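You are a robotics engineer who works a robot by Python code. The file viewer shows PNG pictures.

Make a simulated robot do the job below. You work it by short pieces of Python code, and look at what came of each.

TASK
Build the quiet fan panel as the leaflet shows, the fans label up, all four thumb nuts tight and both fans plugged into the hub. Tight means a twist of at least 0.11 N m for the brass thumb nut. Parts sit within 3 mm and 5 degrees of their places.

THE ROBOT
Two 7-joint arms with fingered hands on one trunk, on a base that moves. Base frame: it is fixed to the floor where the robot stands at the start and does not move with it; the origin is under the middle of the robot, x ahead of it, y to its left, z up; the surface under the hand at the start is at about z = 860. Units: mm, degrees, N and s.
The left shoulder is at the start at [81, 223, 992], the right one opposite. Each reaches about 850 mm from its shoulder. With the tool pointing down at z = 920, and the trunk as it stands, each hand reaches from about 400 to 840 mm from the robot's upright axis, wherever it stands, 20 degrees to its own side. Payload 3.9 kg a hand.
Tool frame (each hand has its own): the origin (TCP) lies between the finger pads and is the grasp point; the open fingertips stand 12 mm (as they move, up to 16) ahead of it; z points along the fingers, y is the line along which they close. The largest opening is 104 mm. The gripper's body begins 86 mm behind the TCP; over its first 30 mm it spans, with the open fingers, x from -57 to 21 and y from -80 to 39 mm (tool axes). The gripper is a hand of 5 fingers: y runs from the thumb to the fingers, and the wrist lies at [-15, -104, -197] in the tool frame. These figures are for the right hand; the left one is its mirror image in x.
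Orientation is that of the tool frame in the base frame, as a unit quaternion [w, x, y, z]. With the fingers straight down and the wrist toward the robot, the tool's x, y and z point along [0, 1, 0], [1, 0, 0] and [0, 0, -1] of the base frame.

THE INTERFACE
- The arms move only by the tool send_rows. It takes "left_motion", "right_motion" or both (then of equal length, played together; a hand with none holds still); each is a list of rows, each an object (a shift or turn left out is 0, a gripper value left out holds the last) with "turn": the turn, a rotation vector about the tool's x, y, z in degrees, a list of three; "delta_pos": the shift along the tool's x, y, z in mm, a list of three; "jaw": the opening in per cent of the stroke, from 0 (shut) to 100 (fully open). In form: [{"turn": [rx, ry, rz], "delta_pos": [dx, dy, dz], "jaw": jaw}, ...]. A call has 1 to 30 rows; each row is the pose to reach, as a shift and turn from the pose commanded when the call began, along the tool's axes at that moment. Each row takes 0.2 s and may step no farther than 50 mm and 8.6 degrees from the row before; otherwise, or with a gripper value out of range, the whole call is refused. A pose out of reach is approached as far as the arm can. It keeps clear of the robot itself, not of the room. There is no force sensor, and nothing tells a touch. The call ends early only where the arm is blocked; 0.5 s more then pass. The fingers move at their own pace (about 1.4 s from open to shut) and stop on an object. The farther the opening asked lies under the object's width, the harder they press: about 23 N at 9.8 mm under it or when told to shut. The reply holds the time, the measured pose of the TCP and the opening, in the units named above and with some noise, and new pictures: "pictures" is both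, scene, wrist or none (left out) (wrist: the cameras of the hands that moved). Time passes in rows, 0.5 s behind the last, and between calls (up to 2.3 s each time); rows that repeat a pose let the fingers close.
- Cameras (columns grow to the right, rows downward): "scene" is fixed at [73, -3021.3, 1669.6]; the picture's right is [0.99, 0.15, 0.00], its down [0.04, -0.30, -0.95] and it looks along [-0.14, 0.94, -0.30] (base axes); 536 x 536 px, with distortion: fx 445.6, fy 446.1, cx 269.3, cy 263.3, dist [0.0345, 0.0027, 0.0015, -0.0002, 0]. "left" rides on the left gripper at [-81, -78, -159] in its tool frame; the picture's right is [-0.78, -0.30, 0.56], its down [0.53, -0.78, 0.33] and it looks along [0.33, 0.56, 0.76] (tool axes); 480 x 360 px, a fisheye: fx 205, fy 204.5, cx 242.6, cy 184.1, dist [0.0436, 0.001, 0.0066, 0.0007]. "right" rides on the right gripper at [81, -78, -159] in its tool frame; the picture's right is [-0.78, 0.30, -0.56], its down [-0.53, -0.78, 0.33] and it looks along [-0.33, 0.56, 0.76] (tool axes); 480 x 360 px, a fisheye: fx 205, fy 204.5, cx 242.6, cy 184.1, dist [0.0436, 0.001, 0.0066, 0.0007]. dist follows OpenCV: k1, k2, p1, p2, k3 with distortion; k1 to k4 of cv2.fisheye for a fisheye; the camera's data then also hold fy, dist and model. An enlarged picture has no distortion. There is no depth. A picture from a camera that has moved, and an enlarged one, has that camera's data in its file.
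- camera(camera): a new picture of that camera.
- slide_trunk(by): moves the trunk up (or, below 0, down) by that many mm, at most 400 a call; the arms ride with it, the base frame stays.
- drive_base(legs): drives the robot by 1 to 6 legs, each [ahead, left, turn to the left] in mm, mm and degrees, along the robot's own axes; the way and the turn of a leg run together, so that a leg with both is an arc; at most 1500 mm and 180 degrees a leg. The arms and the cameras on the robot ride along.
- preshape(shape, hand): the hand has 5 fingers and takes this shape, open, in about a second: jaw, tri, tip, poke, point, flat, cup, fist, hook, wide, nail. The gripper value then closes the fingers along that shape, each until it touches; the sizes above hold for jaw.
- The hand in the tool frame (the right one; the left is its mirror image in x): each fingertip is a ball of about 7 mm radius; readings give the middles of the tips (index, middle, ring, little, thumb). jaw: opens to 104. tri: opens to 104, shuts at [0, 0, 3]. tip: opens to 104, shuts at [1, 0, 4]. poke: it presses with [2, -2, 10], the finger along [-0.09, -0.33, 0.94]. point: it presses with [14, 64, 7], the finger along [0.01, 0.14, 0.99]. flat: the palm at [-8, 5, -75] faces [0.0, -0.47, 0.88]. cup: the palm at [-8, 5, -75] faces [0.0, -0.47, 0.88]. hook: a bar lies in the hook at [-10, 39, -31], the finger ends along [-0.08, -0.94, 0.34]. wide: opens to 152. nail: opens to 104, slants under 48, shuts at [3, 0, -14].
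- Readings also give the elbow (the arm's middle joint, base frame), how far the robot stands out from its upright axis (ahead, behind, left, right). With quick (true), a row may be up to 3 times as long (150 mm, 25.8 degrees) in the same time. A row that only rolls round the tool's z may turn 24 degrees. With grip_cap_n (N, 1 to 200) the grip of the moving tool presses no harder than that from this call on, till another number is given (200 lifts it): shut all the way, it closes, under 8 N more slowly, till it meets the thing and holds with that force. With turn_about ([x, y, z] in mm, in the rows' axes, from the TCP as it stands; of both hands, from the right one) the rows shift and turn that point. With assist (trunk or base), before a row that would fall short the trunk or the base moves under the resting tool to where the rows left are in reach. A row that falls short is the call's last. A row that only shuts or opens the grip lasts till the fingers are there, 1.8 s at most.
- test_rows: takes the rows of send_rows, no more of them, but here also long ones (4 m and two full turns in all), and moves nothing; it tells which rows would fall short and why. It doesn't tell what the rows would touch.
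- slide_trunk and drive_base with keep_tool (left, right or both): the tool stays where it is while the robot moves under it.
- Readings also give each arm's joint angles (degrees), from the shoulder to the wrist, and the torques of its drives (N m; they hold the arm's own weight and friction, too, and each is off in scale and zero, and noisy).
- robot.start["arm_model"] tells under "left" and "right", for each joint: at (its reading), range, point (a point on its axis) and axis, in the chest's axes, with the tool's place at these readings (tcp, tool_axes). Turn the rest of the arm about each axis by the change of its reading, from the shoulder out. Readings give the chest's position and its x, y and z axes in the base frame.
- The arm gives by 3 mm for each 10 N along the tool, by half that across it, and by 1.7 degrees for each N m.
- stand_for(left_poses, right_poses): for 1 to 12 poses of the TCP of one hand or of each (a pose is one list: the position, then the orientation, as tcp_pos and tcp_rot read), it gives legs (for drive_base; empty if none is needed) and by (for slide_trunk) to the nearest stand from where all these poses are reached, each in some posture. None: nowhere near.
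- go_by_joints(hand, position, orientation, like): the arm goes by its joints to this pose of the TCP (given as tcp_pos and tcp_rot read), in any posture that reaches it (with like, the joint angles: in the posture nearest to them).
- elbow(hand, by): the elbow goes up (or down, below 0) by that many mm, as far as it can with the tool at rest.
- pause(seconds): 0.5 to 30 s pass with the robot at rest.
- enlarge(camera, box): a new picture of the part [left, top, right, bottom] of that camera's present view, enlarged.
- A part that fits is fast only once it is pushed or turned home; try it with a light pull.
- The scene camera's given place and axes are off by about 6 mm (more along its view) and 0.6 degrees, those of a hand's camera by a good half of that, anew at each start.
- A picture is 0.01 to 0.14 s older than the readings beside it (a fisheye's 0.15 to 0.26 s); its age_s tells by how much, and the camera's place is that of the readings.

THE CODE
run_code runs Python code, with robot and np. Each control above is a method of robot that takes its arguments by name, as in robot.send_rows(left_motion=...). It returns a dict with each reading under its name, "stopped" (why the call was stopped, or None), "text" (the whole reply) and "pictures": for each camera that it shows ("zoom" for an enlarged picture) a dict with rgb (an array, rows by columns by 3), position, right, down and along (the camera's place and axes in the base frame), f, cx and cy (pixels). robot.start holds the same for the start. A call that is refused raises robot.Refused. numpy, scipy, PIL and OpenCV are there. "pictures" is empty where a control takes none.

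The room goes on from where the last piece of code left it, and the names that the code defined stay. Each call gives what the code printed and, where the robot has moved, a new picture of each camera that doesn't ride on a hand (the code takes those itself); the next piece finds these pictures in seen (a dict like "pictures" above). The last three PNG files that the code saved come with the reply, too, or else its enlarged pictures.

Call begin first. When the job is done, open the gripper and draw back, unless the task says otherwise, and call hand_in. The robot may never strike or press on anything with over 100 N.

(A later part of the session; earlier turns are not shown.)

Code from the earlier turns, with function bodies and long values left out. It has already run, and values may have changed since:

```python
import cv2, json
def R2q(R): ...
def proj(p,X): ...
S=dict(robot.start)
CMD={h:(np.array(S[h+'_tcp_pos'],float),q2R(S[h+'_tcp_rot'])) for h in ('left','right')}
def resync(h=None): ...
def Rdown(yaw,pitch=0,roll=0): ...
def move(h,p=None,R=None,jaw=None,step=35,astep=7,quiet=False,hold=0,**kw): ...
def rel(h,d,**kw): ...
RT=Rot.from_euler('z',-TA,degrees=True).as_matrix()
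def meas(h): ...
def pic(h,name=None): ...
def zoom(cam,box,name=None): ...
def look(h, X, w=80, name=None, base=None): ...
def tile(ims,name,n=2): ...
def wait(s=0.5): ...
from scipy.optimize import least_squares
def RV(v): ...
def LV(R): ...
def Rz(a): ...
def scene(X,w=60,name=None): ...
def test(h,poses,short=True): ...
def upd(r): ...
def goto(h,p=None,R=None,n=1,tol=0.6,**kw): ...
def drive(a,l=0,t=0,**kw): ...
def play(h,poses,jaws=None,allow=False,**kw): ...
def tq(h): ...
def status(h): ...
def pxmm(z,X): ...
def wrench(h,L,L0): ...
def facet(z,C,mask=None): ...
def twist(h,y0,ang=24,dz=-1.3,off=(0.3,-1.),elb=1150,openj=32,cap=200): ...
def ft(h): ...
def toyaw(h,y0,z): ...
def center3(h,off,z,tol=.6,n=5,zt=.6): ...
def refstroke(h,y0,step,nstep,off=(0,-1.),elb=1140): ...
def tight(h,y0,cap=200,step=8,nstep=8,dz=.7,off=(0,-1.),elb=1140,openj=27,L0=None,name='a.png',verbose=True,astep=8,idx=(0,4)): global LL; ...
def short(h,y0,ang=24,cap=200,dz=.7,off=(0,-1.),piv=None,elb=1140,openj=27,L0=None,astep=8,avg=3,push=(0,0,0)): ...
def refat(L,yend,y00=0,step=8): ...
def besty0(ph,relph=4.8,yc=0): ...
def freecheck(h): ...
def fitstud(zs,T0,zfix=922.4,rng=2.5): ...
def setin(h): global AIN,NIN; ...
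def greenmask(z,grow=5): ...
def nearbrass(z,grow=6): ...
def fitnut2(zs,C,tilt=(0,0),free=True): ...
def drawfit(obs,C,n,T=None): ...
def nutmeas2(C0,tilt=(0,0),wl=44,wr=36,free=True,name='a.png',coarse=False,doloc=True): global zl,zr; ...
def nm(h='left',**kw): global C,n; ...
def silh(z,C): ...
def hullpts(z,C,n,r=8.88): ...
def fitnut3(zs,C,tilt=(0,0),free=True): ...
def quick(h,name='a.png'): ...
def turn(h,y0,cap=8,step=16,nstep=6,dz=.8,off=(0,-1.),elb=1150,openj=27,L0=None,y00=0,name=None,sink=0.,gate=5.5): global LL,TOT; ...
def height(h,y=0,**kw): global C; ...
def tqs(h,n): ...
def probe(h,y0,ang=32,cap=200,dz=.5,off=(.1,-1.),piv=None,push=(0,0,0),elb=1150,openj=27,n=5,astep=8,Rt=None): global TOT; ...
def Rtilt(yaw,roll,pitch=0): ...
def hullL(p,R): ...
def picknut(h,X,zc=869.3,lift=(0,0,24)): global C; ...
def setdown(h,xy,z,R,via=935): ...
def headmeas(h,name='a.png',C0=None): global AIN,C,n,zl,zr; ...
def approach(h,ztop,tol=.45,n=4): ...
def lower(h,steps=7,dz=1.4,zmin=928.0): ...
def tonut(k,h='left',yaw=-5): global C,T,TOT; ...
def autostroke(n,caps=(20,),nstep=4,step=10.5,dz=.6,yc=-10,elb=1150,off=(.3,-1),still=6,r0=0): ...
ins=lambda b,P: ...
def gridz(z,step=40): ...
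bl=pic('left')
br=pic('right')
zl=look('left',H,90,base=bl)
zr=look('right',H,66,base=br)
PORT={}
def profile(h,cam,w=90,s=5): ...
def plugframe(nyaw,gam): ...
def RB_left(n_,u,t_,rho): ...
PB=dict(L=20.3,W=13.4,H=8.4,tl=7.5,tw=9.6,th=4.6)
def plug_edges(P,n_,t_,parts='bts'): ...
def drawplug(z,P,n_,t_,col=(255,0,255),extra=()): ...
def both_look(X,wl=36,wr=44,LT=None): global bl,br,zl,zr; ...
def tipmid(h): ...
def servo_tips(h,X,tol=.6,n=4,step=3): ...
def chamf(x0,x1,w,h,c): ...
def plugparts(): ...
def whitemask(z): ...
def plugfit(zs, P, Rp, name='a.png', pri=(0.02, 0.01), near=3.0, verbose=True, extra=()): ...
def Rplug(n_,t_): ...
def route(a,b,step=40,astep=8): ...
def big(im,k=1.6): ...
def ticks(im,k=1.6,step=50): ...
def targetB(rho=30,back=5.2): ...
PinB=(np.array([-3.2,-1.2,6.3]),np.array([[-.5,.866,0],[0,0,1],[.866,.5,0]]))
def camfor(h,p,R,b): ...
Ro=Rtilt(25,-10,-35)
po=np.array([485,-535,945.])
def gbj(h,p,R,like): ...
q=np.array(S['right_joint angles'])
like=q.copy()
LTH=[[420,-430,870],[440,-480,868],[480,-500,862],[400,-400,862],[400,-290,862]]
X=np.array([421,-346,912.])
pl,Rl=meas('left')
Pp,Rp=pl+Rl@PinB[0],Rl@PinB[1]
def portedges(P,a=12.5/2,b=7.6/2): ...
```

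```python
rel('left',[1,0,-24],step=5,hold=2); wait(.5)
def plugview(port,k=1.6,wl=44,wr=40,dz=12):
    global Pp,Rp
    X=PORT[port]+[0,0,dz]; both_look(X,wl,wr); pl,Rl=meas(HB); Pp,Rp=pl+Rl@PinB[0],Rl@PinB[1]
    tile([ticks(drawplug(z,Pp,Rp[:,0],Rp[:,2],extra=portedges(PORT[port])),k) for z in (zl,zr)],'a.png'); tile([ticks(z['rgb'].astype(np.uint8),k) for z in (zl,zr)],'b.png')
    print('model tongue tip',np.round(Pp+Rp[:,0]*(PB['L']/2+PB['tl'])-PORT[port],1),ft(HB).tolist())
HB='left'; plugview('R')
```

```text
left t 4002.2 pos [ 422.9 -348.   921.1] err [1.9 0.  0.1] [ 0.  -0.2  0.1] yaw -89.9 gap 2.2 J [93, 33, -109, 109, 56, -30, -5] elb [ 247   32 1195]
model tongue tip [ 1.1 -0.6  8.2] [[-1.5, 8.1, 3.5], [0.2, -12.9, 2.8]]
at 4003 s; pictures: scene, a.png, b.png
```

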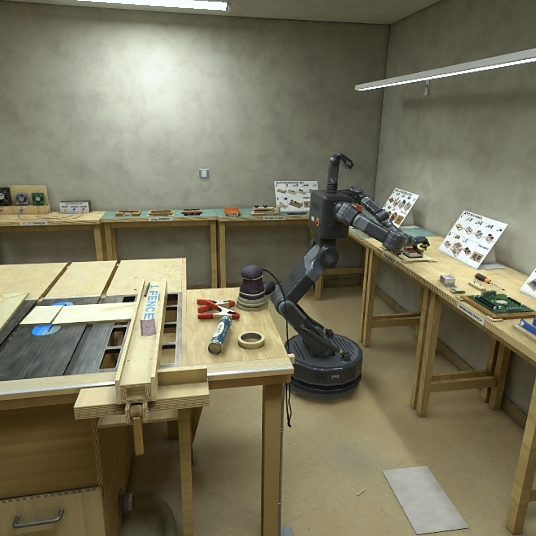

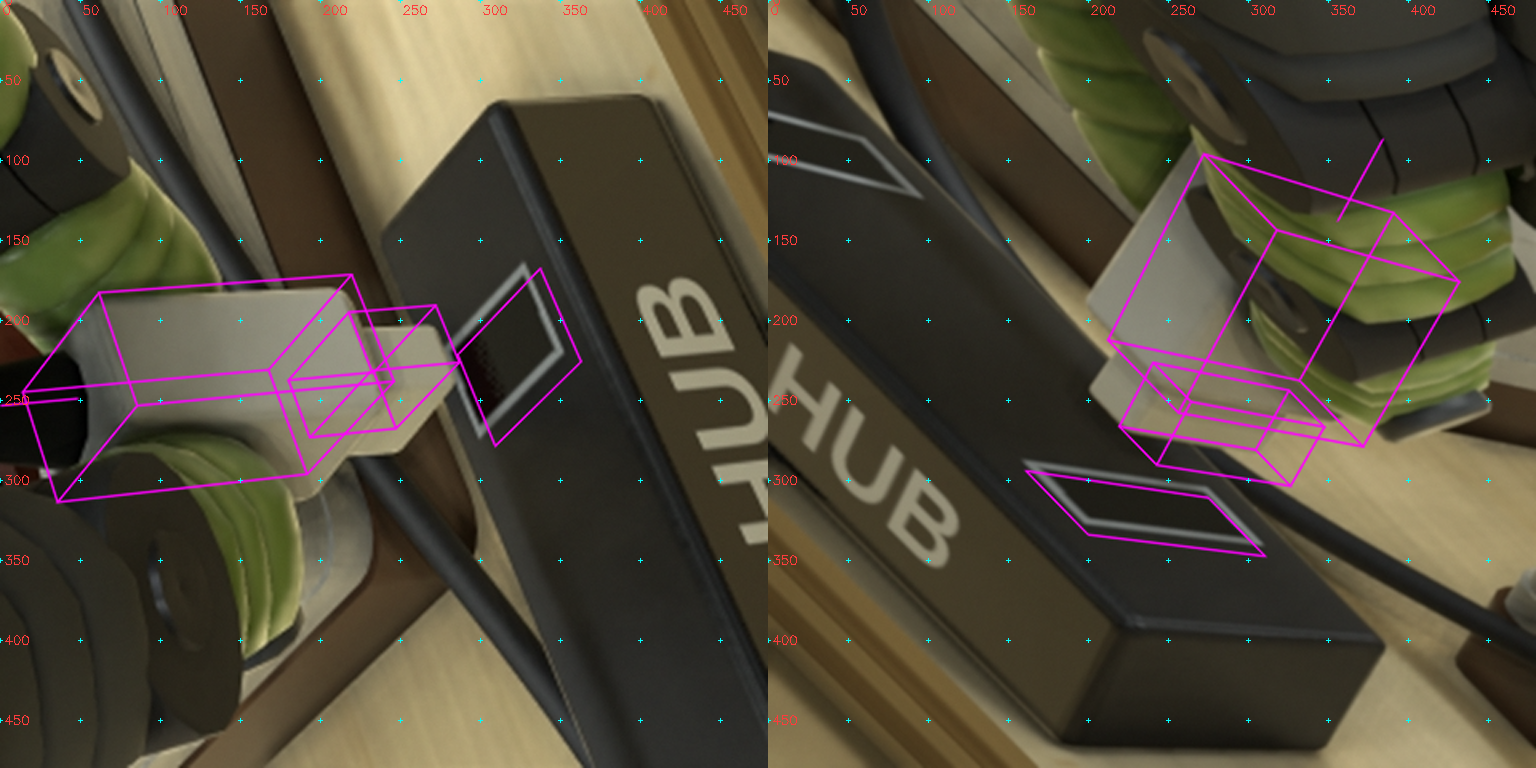

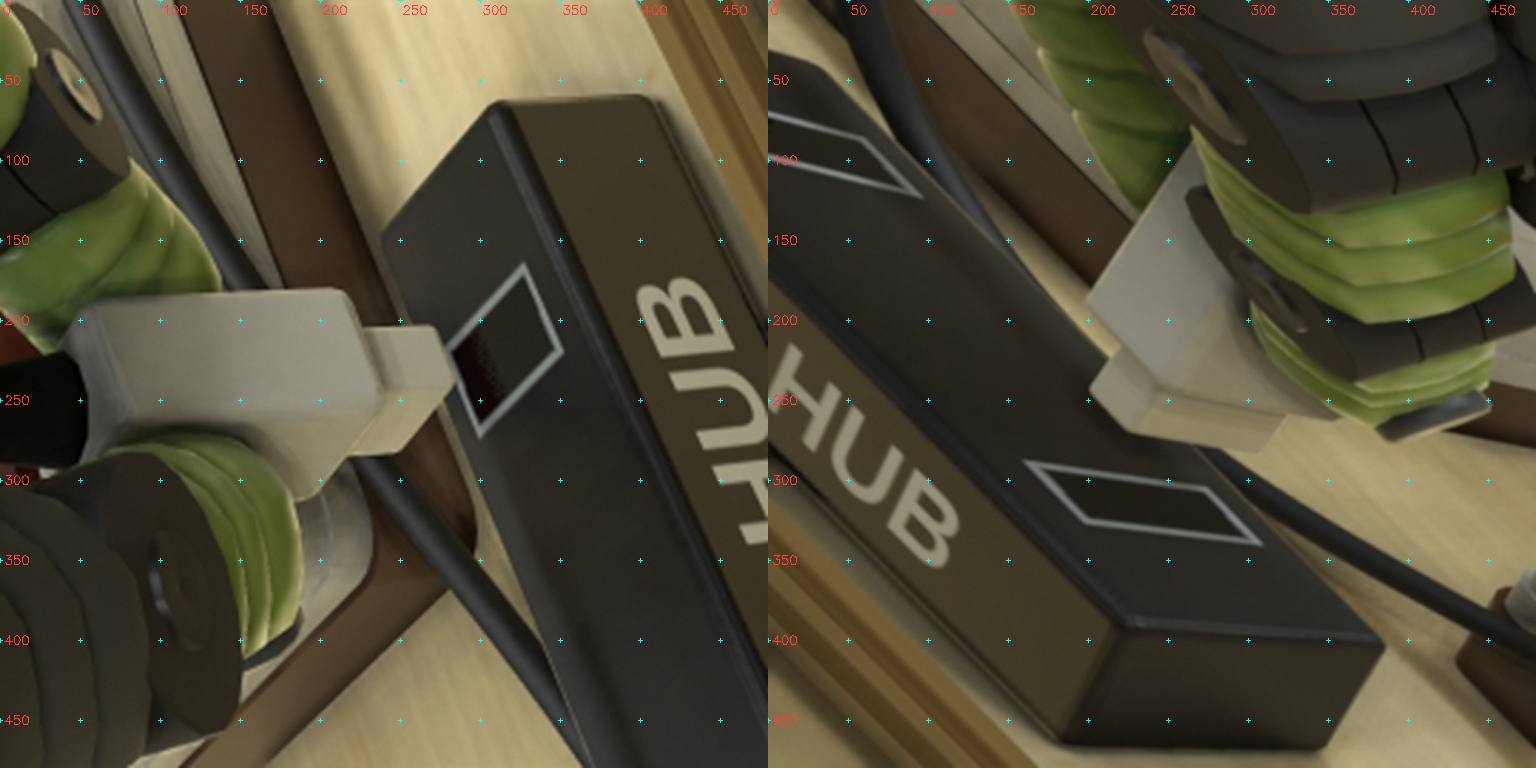

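```python
def fixbyport(z,port,pts,k=1.6,a=12.6/2,b=7.7/2):
    # pts: {(sx,sy):(u,v)} ; shifts the camera sideways so that the port matches
    X=np.array([PORT[port]+[s[0]*a,s[1]*b,0] for s in pts]); U=np.array(list(pts.values()),float)/k-.19
    for it in range(2):
        d=(proj(z,X)-U); m=d.mean(0)/pxmm(z,X[0]); z['position']=z['position']+np.array(z['right'])*m[0]+np.array(z['down'])*m[1]
    print('port res px',np.round(proj(z,X)-U,1).tolist())
def plugpt(kind,su,st):
    if kind=='tip': return np.array([PB['L']/2+PB['tl']-.1,su*(PB['tw']/2-.1),st*(PB['th']/2-.1)])
    return np.array([(1 if kind=='front' else -1)*(PB['L']/2-.4),su*(PB['W']/2-.4),st*(PB['H']/2-.4)])
def fitpts(obs,P,R,k=1.6,rp=.01):
    un=lambda w:(P+w[:3],RV(np.radians(w[3:]))@R)
    def f(w):
        P1,R1=un(w); return np.r_[np.concatenate([(proj(z,P1+R1@q)-(np.array(uv)/k-.19))/pxmm(z,P1)*wt for z,q,uv,wt in obs]),w[3:]*rp]
    r=least_squares(f,np.zeros(6)); print('res mm',np.round(np.linalg.norm(r.fun[:-3].reshape(-1,2),axis=1),2),'w',np.round(r.x,1)); return un(r.x)
fixbyport(zl,'R',{(-1,-1):(524,261),(-1,1):(565,352),(1,1):(480,438)})
fixbyport(zr,'R',{(-1,1):(254,460),(1,1):(440,487),(1,-1):(499,546),(-1,-1):(317,523)})
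# plug axes: width = +x (back), thickness = -y (right)
obs=[(zl,plugpt('tip',-1,1),(435,325),1),(zl,plugpt('tip',-1,-1),(457,382),1),(zl,plugpt('tip',1,-1),(397,455),1),
(zl,plugpt('front',-1,1),(343,289),.7),(zl,plugpt('front',-1,-1),(382,400),.7),(zl,plugpt('front',1,-1),(305,499),.7),(zl,plugpt('rear',-1,1),(88,298),.5),(zl,plugpt('rear',-1,-1),(128,415),.5),
(zr,plugpt('tip',-1,-1),(320,388),1),(zr,plugpt('tip',-1,1),(358,431),1),(zr,plugpt('tip',1,1),(498,451),1),(zr,plugpt('front',-1,-1),(319,300),.7),(zr,plugpt('front',-1,1),(389,388),.7),(zr,plugpt('front',1,1),(572,420),.7)]
P1,R1=fitpts(obs,Pp,Rp); tip=P1+R1[:,0]*(PB['L']/2+PB['tl']); print('tip-port',np.round(tip-PORT['R'],2),'n',np.round(np.degrees(R1[:2,0]),1),'yaw',np.degrees(np.arctan2(R1[1,1],R1[0,1])))
tile([big(drawplug(z,P1,R1[:,0],R1[:,2],extra=portedges(PORT['R'])),1.3) for z in (zl,zr)],'a.png')
```

```text
port res px [[0.2, -1.2], [0.2, 0.8], [-0.3, 0.4]]
port res px [[0.8, -0.6], [-0.4, 0.0], [-1.3, 0.2], [0.9, 0.4]]
res mm [0.28 0.1  0.24 0.5  0.25 0.57 0.32 0.35 0.42 0.22 0.64 0.65 0.61 0.79] w [-0.2  1.8 -0.1  3.4  0.6  1.8]
tip-port [0.7  2.23 8.07] n [-0.5  3.4] yaw 1.8825794343578575
at 4003 s; pictures: a.png
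```

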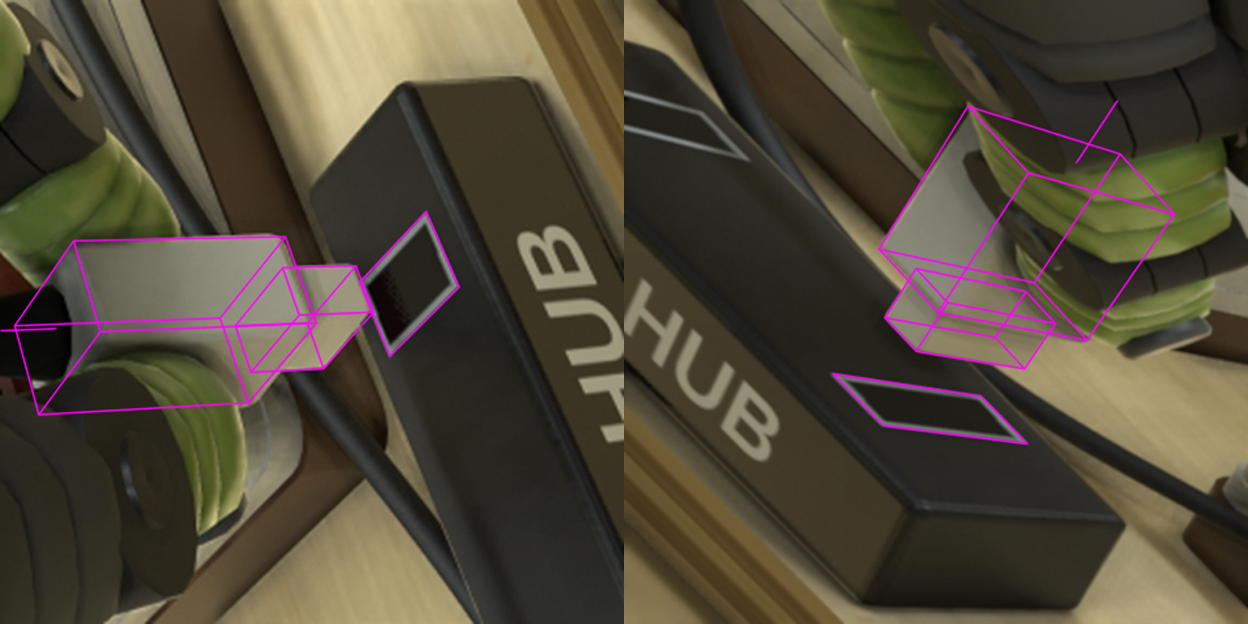

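```python
PB=dict(L=20.,W=14.,H=8.8,tl=7.5,tw=10.,th=5.)
P1,R1=fitpts(obs,P1,R1); TL=PB['L']/2+PB['tl']; tip=P1+R1[:,0]*TL; print(np.round(tip-PORT['R'],2))
def setinB(P1,R1):
    global PinB
    p,R=meas(HB); PinB=(R.T@(P1-p),R.T@R1)
def plugmove(P1,R1,tipt,Rt,step=2,gain=1.):
    D=RV(LV(Rt@R1.T)*gain); tip=P1+R1[:,0]*TL; p,R=CMD[HB]; pm=meas(HB)[0]
    move(HB,p+(np.array(tipt)+D@(pm-tip))-pm,D@R,step=step,astep=1.5,hold=3)
setinB(P1,R1)
RPT=Rz(.4)@np.array([[0,1,0],[0,0,-1],[-1,0,0.]])
plugmove(P1,R1,PORT['R']+[0,0,2.8],RPT); wait(.5); plugview('R',wl=36,wr=32,dz=7)
```

```text
res mm [0.28 0.1  0.24 0.5  0.25 0.57 0.32 0.35 0.42 0.22 0.64 0.65 0.61 0.79] w [ 0. -0. -0.  0.  0.  0.]
[0.71 2.22 8.22]
left t 4004.2 pos [ 420.8 -348.7  915.3] err [ 0.8  0.1 -0.5] [-0.1 -0.3 -0.4] yaw -91.9 gap 2.2 J [91, 35, -109, 109, 54, -25, -6] elb [ 238   41 1185]
model tongue tip [-0.8 -0.1  2.1] [[-1.5, 8.1, 3.5], [0.2, -12.9, 2.8]]
at 4005 s; pictures: scene, a.png, b.png
```

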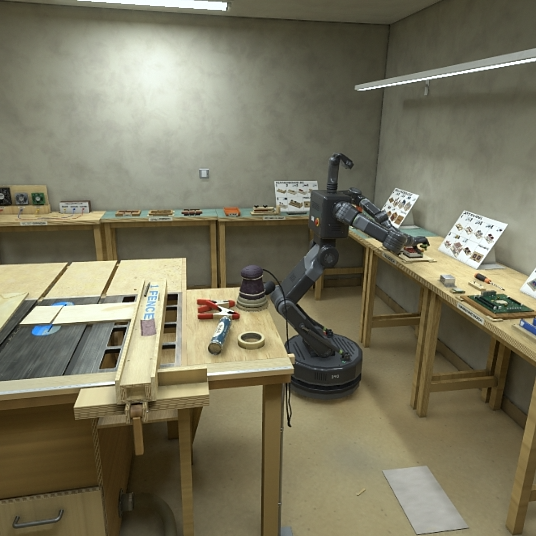

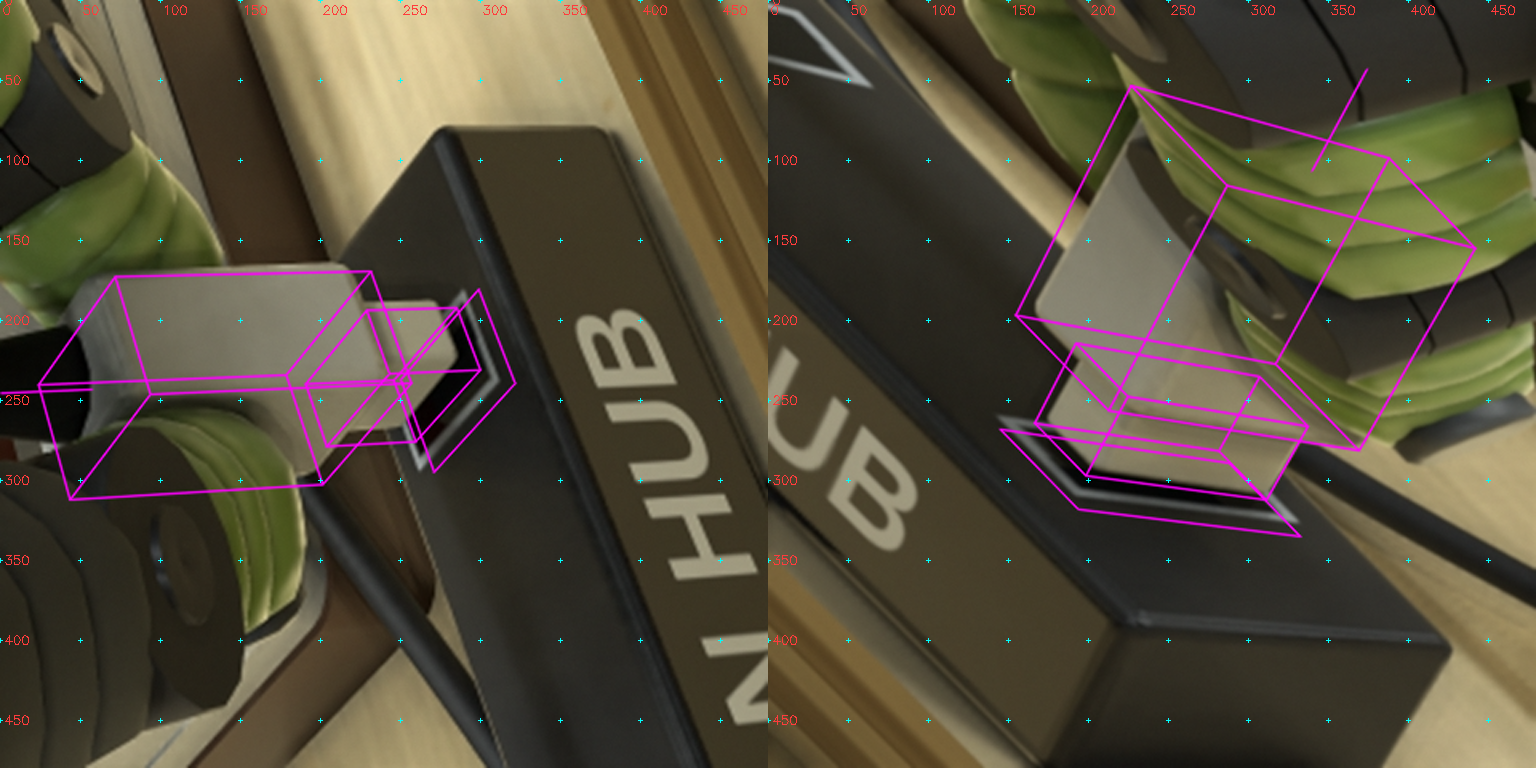

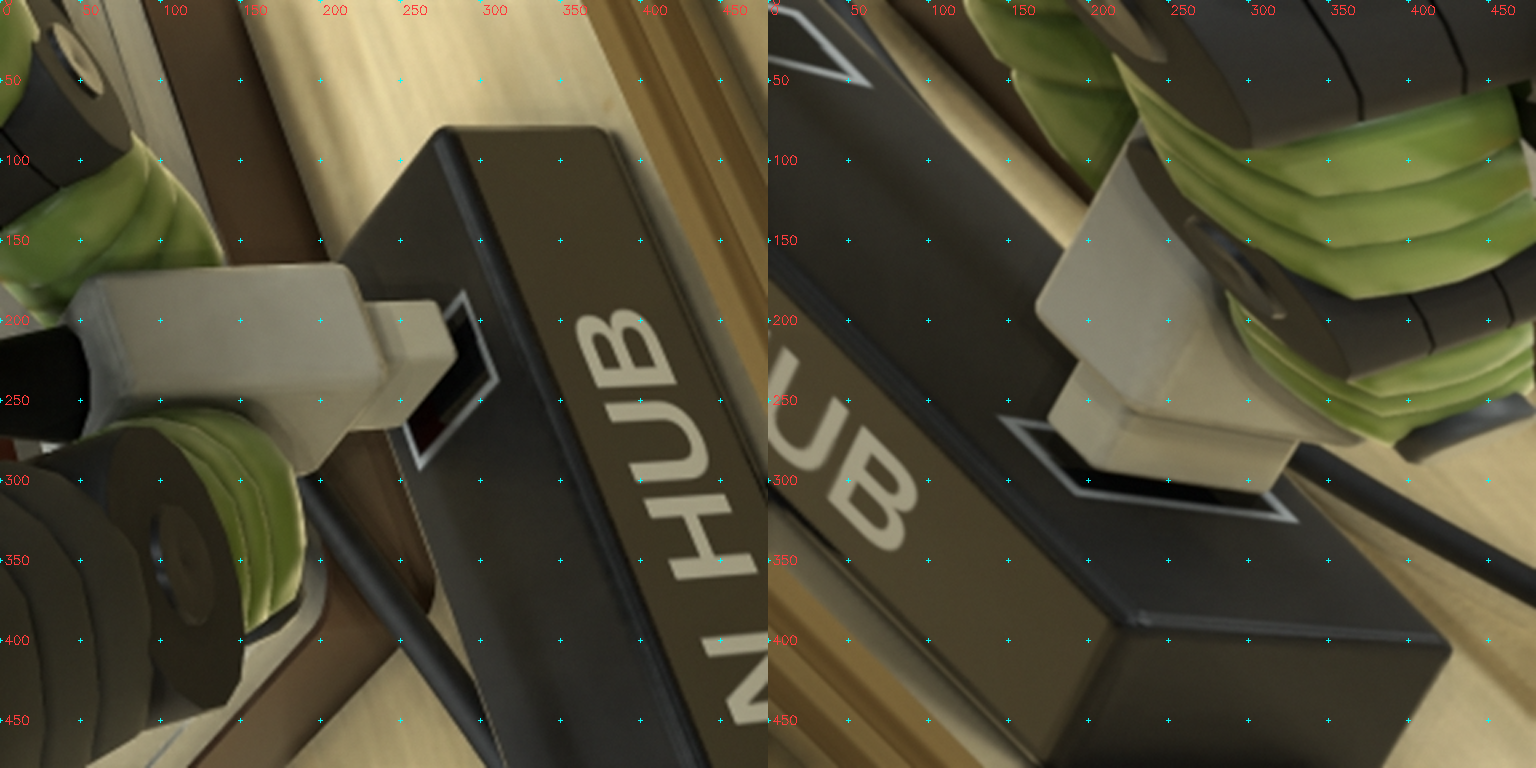

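```python
def tipfit(port,portL,portR,tipL,tipR,k=1.6):
    fixbyport(zl,port,portL,k); fixbyport(zr,port,portR,k)
    ob=[(z,plugpt('tip',*s),uv,1) for z,d in ((zl,tipL),(zr,tipR)) for s,uv in d.items()]
    P1,R1=fitpts(ob,Pp,Rp,k,rp=.3); tip=P1+R1[:,0]*TL; print('tip-port',np.round(tip-PORT[port],2)); return tip-PORT[port]
e=tipfit('R',{(-1,-1):(465,290),(-1,1):(500,381),(1,1):(419,470)},{(-1,1):(230,416),(-1,-1):(307,495),(1,-1):(533,522)},
 {(-1,1):(436,300),(-1,-1):(458,356),(1,-1):(397,428)},{(-1,-1):(279,421),(-1,1):(325,468),(1,1):(497,493)})
```

```text
port res px [[-0.6, -1.9], [0.3, 0.8], [0.3, 1.1]]
port res px [[-0.4, -1.1], [0.9, 0.1], [-0.5, 1.0]]
res mm [0.18 0.14 0.05 0.29 0.06 0.34] w [ 0.  -0.9 -0.1  0.   0.2  0.1]
tip-port [-0.87 -0.94  2.08]
at 4005 s; pictures: none, as the robot has not moved
```

```python
def boxfor(b,X,w):
    u_,v=proj(b,X); return [u_-w/2,v-w/2,u_+w/2,v+w/2]
class Track:
    def __init__(s,port,e,wl=36,wr=32,dz=7):
        s.port=port; X=PORT[port]+[0,0,dz]; s.box={'left':boxfor(bl,X,wl),'right':boxfor(br,X,wr)}; s.e0=np.array(e); s.z0={'left':zl,'right':zr}; s.T={}
    def add(s,h,kind,uv,half,k=1.6):
        u_,v=(np.array(uv)/k).round().astype(int); s.T[h,kind]=(s.z0[h]['rgb'][v-half:v+half,u_-half:u_+half].astype(np.float32),np.array([u_-half,v-half]))
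    def find(s,z,key,rng=70):
        t,o=s.T[key]; im=z['rgb'].astype(np.float32); x0,y0=np.maximum(o-rng,0); sub=im[y0:o[1]+t.shape[0]+rng,x0:o[0]+t.shape[1]+rng]
        r=cv2.matchTemplate(sub,t,cv2.TM_CCOEFF_NORMED); _,m,_,l=cv2.minMaxLoc(r); return np.array(l)+[x0,y0]-o,m
    def get(s,name='a.png'):
        A=[];b=[];q=[];zs=[]
        for h in ('left','right'):
            z=zoom(h,s.box[h]); zs.append(z); dp,m1=s.find(z,(h,'plug')); dh,m2=s.find(z,(h,'hub')); X=PORT[s.port]+[0,0,4]; z0=s.z0[h]
            A.append(np.array([proj(z0,X+v)-proj(z0,X) for v in np.eye(3)]).T); b.append(dp-dh); q+=[round(m1,2),round(m2,2)]
        d,res,_,_=np.linalg.lstsq(np.vstack(A),np.concatenate(b),rcond=None); s.e=s.e0+d; s.zs=zs
        print('tip-port',np.round(s.e,2),'q',q,'res %.1f'%np.sqrt(res.sum()),'err',np.round(meas(HB)[0]-CMD[HB][0],1),ft(HB).tolist())
        if name: tile(zs,name)
        return s.e
tk=Track('R',e); tk.add('left','plug',(200,330),48); tk.add('left','hub',(600,370),45); tk.add('right','plug',(330,310),42); tk.add('right','hub',(380,600),45)
e=tk.get()
def trim(tk,z,tol=.35,n=6):
    for i in range(n):
        d=np.array([0,0,z])-tk.e
        if np.abs(d[:2]).max()<tol and abs(d[2])<.8: return True
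        d[2]=d[2]*.6 if abs(d[2])>.8 else 0
        rel(HB,d*[.75,.75,1],step=1.5,hold=3,quiet=True); tk.get()
    return False
print(trim(tk,1.6))
```

```text
tip-port [-0.87 -0.94  2.08] q [1.0, 1.0, 1.0, 0.99] res 0.0 err [ 0.9 -0.  -0.5] [[-1.5, 8.1, 3.5], [0.2, -12.9, 2.8]]
tip-port [-0.67 -0.53  1.87] q [1.0, 1.0, 1.0, 0.99] res 0.1 err [ 0.5 -0.4 -0.7] [[-1.5, 8.1, 3.5], [0.2, -12.9, 2.8]]
tip-port [-0.24  0.13  1.63] q [1.0, 1.0, 0.99, 0.99] res 0.2 err [ 0.6 -0.5  0. ] [[-1.5, 8.1, 3.5], [0.2, -12.9, 2.8]]
True
at 4006 s; pictures: scene, a.png
```

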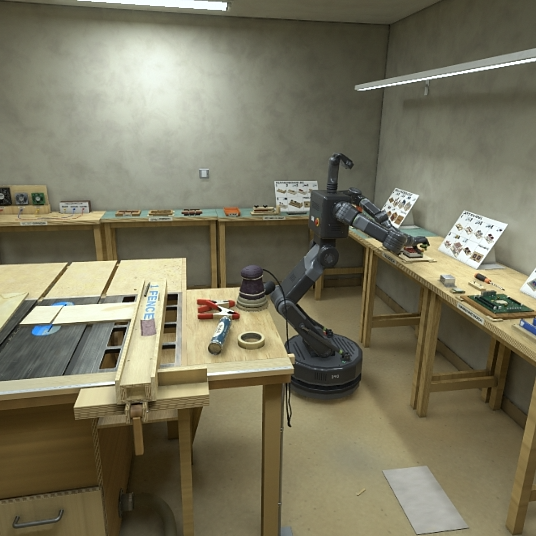

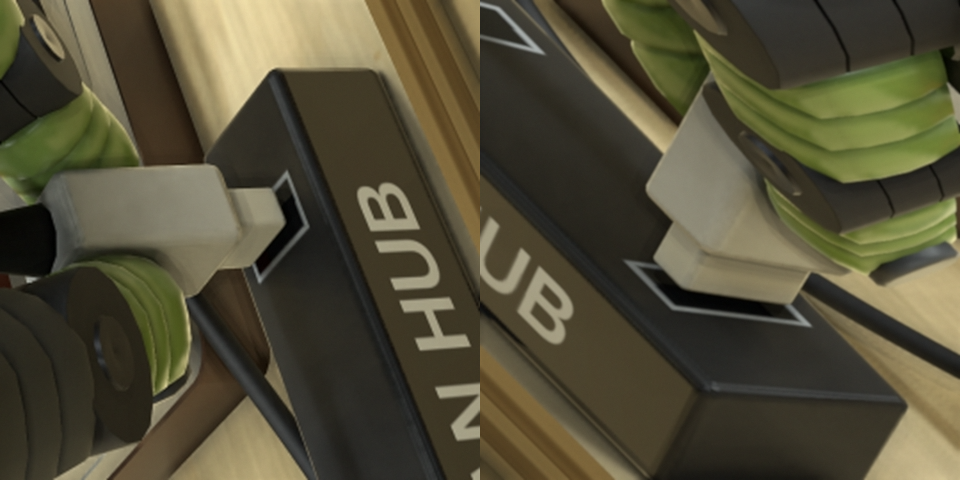

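```python
def descend(tk,zend,n=8,dz=1.1,gain=.5):
    stuck=0
    for i in range(n):
        e=tk.e.copy(); rel(HB,[-e[0]*gain,-e[1]*gain,-dz],step=1.5,hold=3,quiet=True); e2=tk.get()
        stuck=stuck+1 if e[2]-e2[2]<.3 else 0
        if e2[2]<zend or stuck>=2 or np.abs(e2[:2]).max()>1.3: break
descend(tk,-4.5)
```

```text
tip-port [-0.09 -0.09  0.85] q [0.99, 0.99, 0.99, 0.98] res 0.6 err [ 0.4 -0.4 -0.7] [[-1.5, 8.1, 3.5], [0.2, -12.9, 2.8]]
tip-port [ 0.   -0.09  0.19] q [0.99, 0.99, 0.98, 0.98] res 0.0 err [ 1.1 -0.8  0. ] [[-1.5, 8.1, 3.5], [-0.7, -10.4, 3.3]]
tip-port [-0.06 -0.2  -0.29] q [0.98, 0.99, 0.98, 0.98] res 0.7 err [0.4 0.1 0.4] [[-1.5, 8.1, 3.5], [-0.7, -10.4, 3.3]]
tip-port [ 0.51 -0.07 -1.13] q [0.98, 0.99, 0.96, 0.97] res 0.1 err [1.4 0.5 0.3] [[-1.5, 8.1, 3.5], [-0.7, -10.4, 3.3]]
tip-port [ 0.42 -0.06 -1.61] q [0.98, 0.99, 0.96, 0.97] res 1.8 err [1.2 0.4 1. ] [[-1.5, 8.1, 3.5], [0.7, -11.0, 3.3]]
tip-port [ 0.48 -0.13 -2.05] q [0.98, 0.99, 0.95, 0.96] res 0.5 err [ 0.7 -0.2  1. ] [[-1.5, 8.1, 3.5], [0.7, -11.0, 3.3]]
tip-port [-0.04 -0.19 -2.75] q [0.97, 0.99, 0.97, 0.96] res 0.3 err [ 0.8 -0.8  1. ] [[-0.8, 8.0, 5.5], [0.7, -11.0, 3.3]]
tip-port [-0.12 -0.42 -3.12] q [0.97, 0.99, 0.94, 0.94] res 0.3 err [-1.1 -0.4  1. ] [[-0.8, 8.0, 5.5], [0.7, -11.0, 3.3]]
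at 4014 s; pictures: scene, a.png
```

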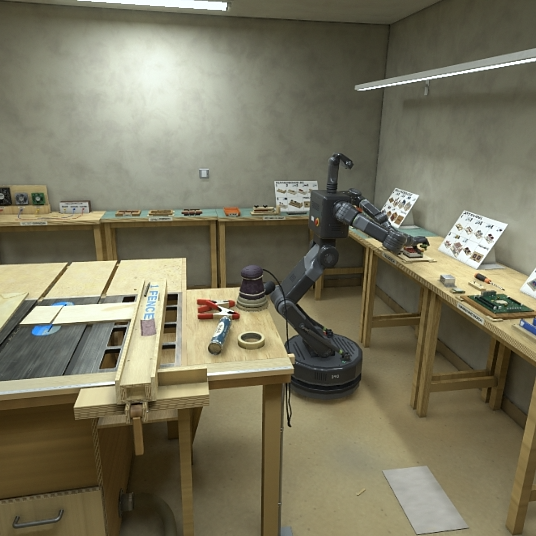

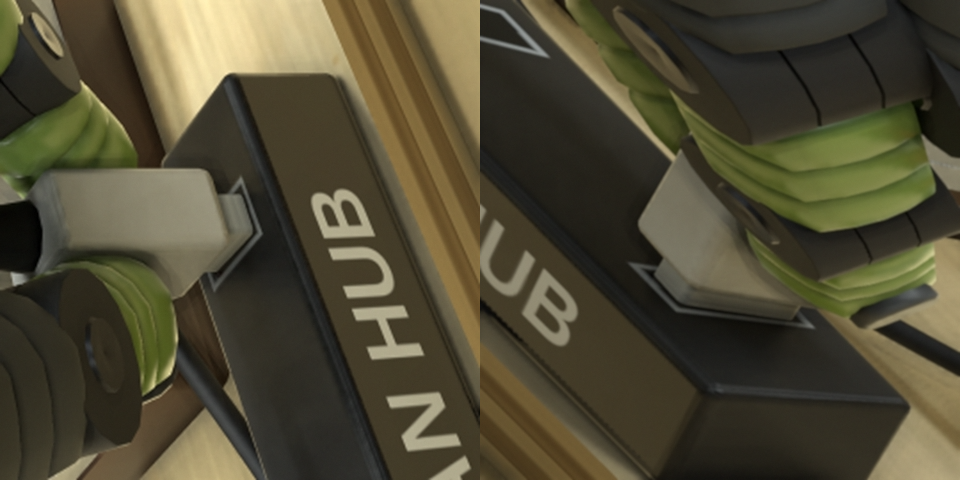

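```python
play('left',[CMD['left']]*2,[0]*2,grip_cap_n=18); tk.get(); t0=tq('left'); q0=np.array(S['left_joint angles'])
def force(h): return np.round(meas(h)[1]@wrench(h,[(np.array(S[h+'_joint angles']),tq(h),0)],[(q0,t0,0)])[0][:3],1)
for i in range(5):
    e=tk.e.copy(); rel(HB,[-e[0]*.3,-e[1]*.3,-1.3],step=1.5,hold=3,quiet=True); e2=tk.get(); print('   dF',force('left'))
    if e2[2]<-7.2 or np.abs(e2[:2]).max()>1.3: break
```

```text
tip-port [-0.26 -0.7  -3.24] q [0.95, 0.98, 0.91, 0.93] res 0.2 err [-1.2 -0.3  0.8] [[-0.7, 7.6, 3.5], [2.0, -10.7, 2.6]]
tip-port [-0.31 -0.65 -3.32] q [0.94, 0.98, 0.9, 0.94] res 0.4 err [ 0.4 -0.7  2.5] [[-1.2, 7.9, 5.5], [2.0, -10.7, 2.6]]
   dF [-0.6  1.  -1.6]
tip-port [-0.   -0.6  -3.53] q [0.95, 0.98, 0.88, 0.93] res 0.4 err [ 0.8 -0.9  3.3] [[-1.2, 7.9, 5.5], [2.0, -10.7, 2.6]]
   dF [ 0.3  0.3 -3.5]
tip-port [-0.26 -0.75 -3.68] q [0.94, 0.98, 0.87, 0.92] res 1.5 err [-1.  -0.1  4.4] [[-1.2, 7.9, 5.5], [2.0, -10.7, 2.6]]
   dF [-0.1  0.4 -4.6]
tip-port [-4.1  -5.73 -3.22] q [0.95, 0.68, 0.89, 0.89] res 2.2 err [-0.3 -0.8  3.4] [[-1.2, 7.9, 5.5], [2.0, -10.7, 2.6]]
   dF [ 1.4 -0.8 -3.1]
at 4018 s; pictures: scene, a.png
```

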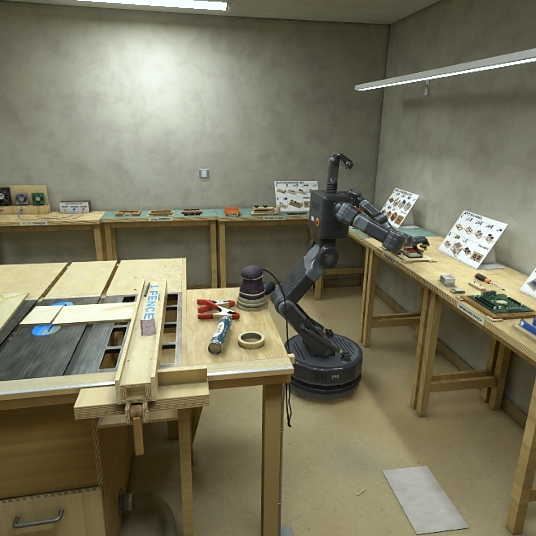

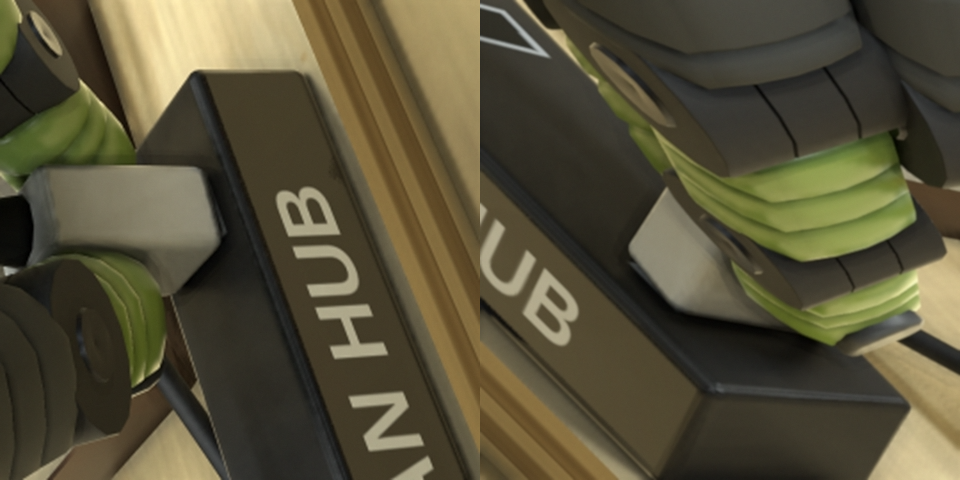

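```python
ims=[]
def snap(): 
    a=[zoom(h,tk.box[h]) for h in ('left','right')]; ims.extend(a); print('pos',meas(HB)[0],'err',np.round(meas(HB)[0]-CMD[HB][0],1),'dF',force(HB),ft(HB).tolist())
rel(HB,[0,0,-1.5],hold=3,quiet=True); print(force(HB)); rel(HB,[0,0,-1.5],hold=3,quiet=True); snap()
e=meas(HB)[0]-CMD[HB][0]; rel(HB,[0,0,e[2]+1],step=1.5,hold=3,quiet=True); snap()
tile(ims,'a.png')
```

```text
[ 0.3  0.3 -3.3]
pos [ 421.6 -347.5  902.6] err [ 0.7 -1.   3.8] dF [ 1.1  0.1 -4.7] [[-1.2, 7.9, 5.5], [2.0, -10.7, 2.6]]
pos [ 420.1 -347.   904.8] err [-0.8 -0.5  1.2] dF [-0.4  1.7  0.9] [[-0.2, 9.2, 5.3], [2.0, -10.7, 2.6]]
at 4021 s; pictures: scene, a.png
```

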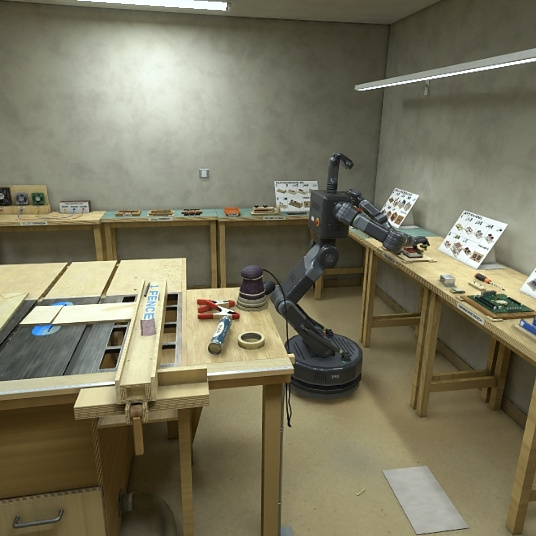

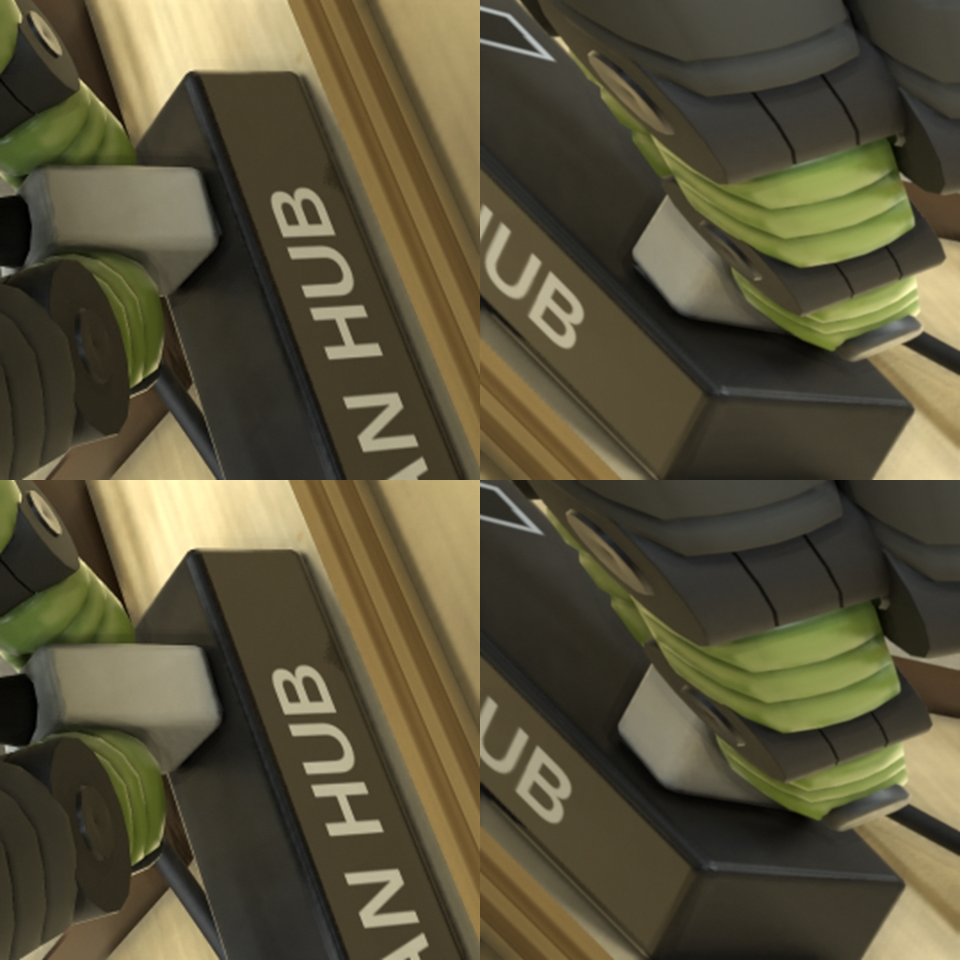

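```python
ims=[]
play('left',[CMD['left']]*3,[0]*3,grip_cap_n=2); snap()
rel(HB,[0,0,6],step=1.2,hold=3,quiet=True); snap()
tile(ims,'a.png')
```

```text
pos [ 420.4 -347.   904.7] err [-0.5 -0.5  1.1] dF [0.5 0.3 1.1] [[-0.2, 9.2, 5.3], [1.6, -10.6, 3.8]]
pos [ 420.9 -345.8  907.4] err [-0.   0.7 -2.2] dF [ 0.4 -0.3 10.2] [[-1.0, 10.5, 4.8], [-0.2, -10.8, 3.8]]
at 4024 s; pictures: scene, a.png
```

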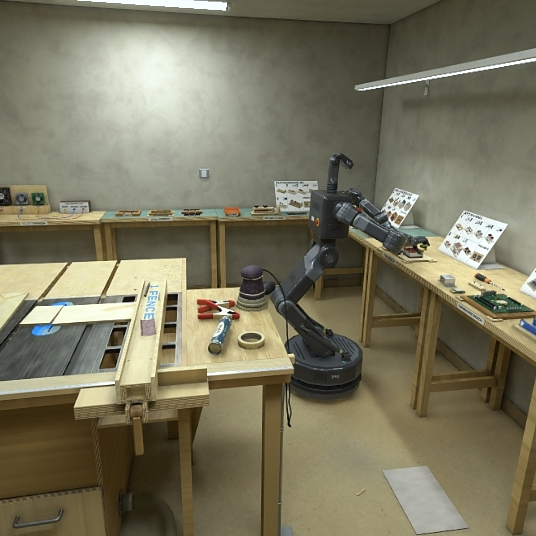

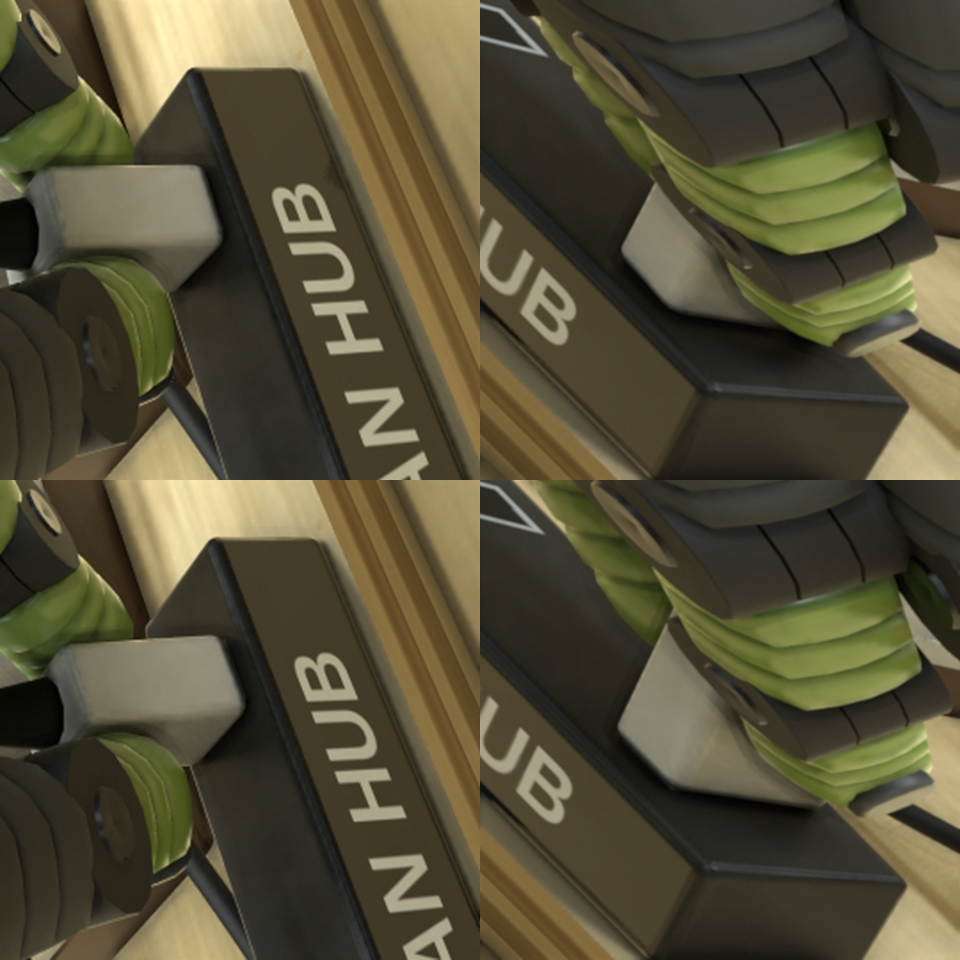

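```python
play('left',[CMD['left']],[24]); resync('left'); Rl=meas('left')[1]
rel('left',-Rl[:,2]*30+[-5,0,0],step=5,quiet=True); a=pic('left')
rel('left',[-20,20,45],step=10); wait(.5)
bl=pic('left'); z=look('left',[425,-310,905],130,base=bl); br=pic('right'); z2=look('right',[425,-320,905],60,base=br)
tile([z,z2,scene([430,-300,905],40),a,bl],'a.png',3)
```

```text
left t 4029.0 pos [ 382.4 -324.1  978.6] err [ 0.5 -1.  -0.4] [ 0.  -0.  -0.1] yaw -91.9 gap 25.4 J [99, 43, -108, 122, 61, -30, -6] elb [ 212   76 1224]
at 4030 s; pictures: scene, a.png
```

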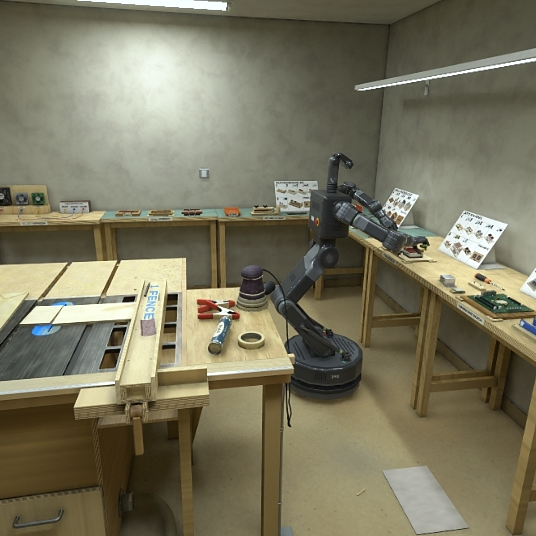

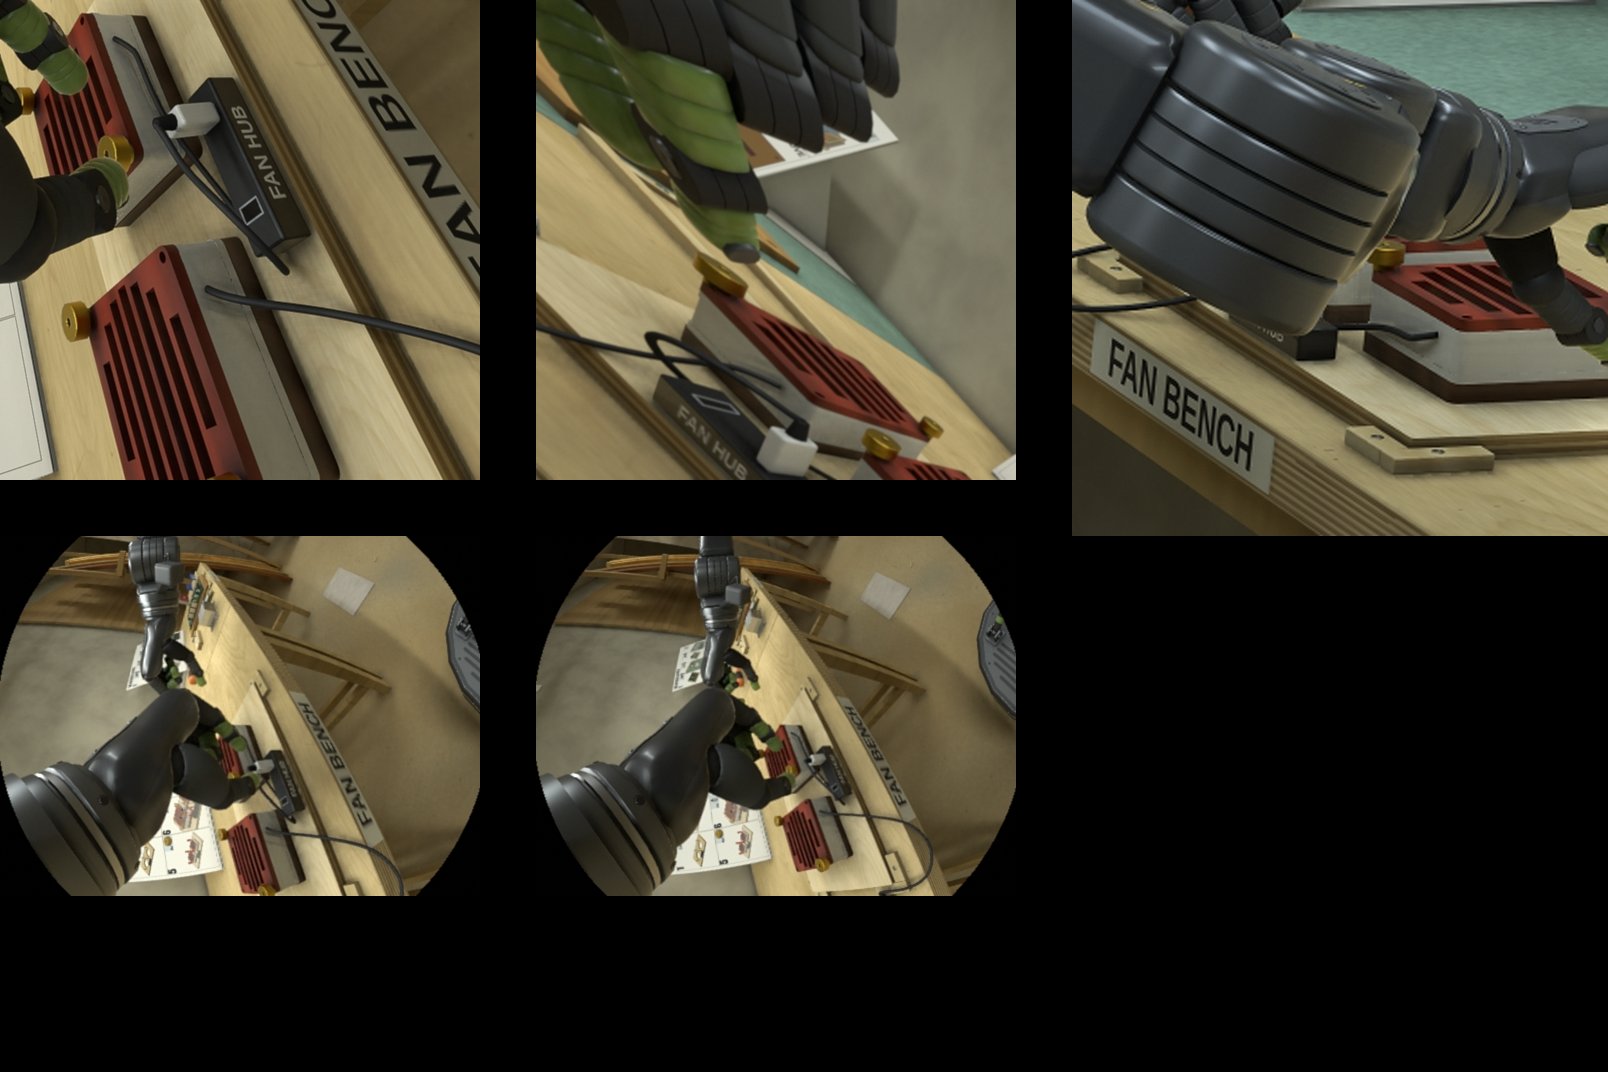

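```python
resync(); goto('left',[440,-200,1000],Rdown(-20),n=0,step=25,astep=6,quiet=True)
goto('right',[480,-520,1000],Rdown(15,-5),n=0,step=25,quiet=True)
drive(0,40,0)
goto('left',[470,-70,950],Rdown(0),n=0,step=20); goto('right',[470,-340,985],Rdown(20,0),n=0,step=20); wait(.5)
LTL=[[420,-190,870],[480,-130,861],[440,-100,861],[500,-180,872],[400,-240,865],[600,-200,862]]
PL=np.array([440,-140,866.]); both_look(PL,70,50,LTL)
za=look('left',[425,-300,905],70,base=bl); zb=look('right',[425,-300,905],90,base=br)
tile([zl,zr,bl,za,zb,br],'a.png',3)
```

```text
elbows [ 180.  144. 1217.] [ 200. -780. 1172.] base [ -48. -321.] 1.4 chest [ -69. -323. 1191.] [-305.0, 86.0]
left t 4038.7 pos [469.  -68.6 950.2] err [-1.   1.4  0.2] [0.  0.2 0.1] yaw 0.1 gap 25.4 J [95, 56, -101, 108, 56, -60, 62] elb [ 160  164 1196]
right t 4041.0 pos [ 471.4 -339.7  983.2] err [ 1.4  0.3 -1.8] [-0.4 -0.1  0.2] yaw 20.2 gap 26.3 J [86, 27, -85, 101, 55, -72, 58] elb [ 275 -672 1167]
loc left inl table 15 panel 21 of 69 shift [ 0.2 -0.2 -0.2] tcp-reading [ 0.3 -0.  -0.4] panel shift [ 0.33  0.68 -0.06]
loc right inl table 22 panel 30 of 111 shift [-0.5  0.8  0.4] tcp-reading [-1.   1.4  0.2] panel shift [ 0.44  0.5  -0.06]
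at 4042 s; pictures: scene, a.png
```

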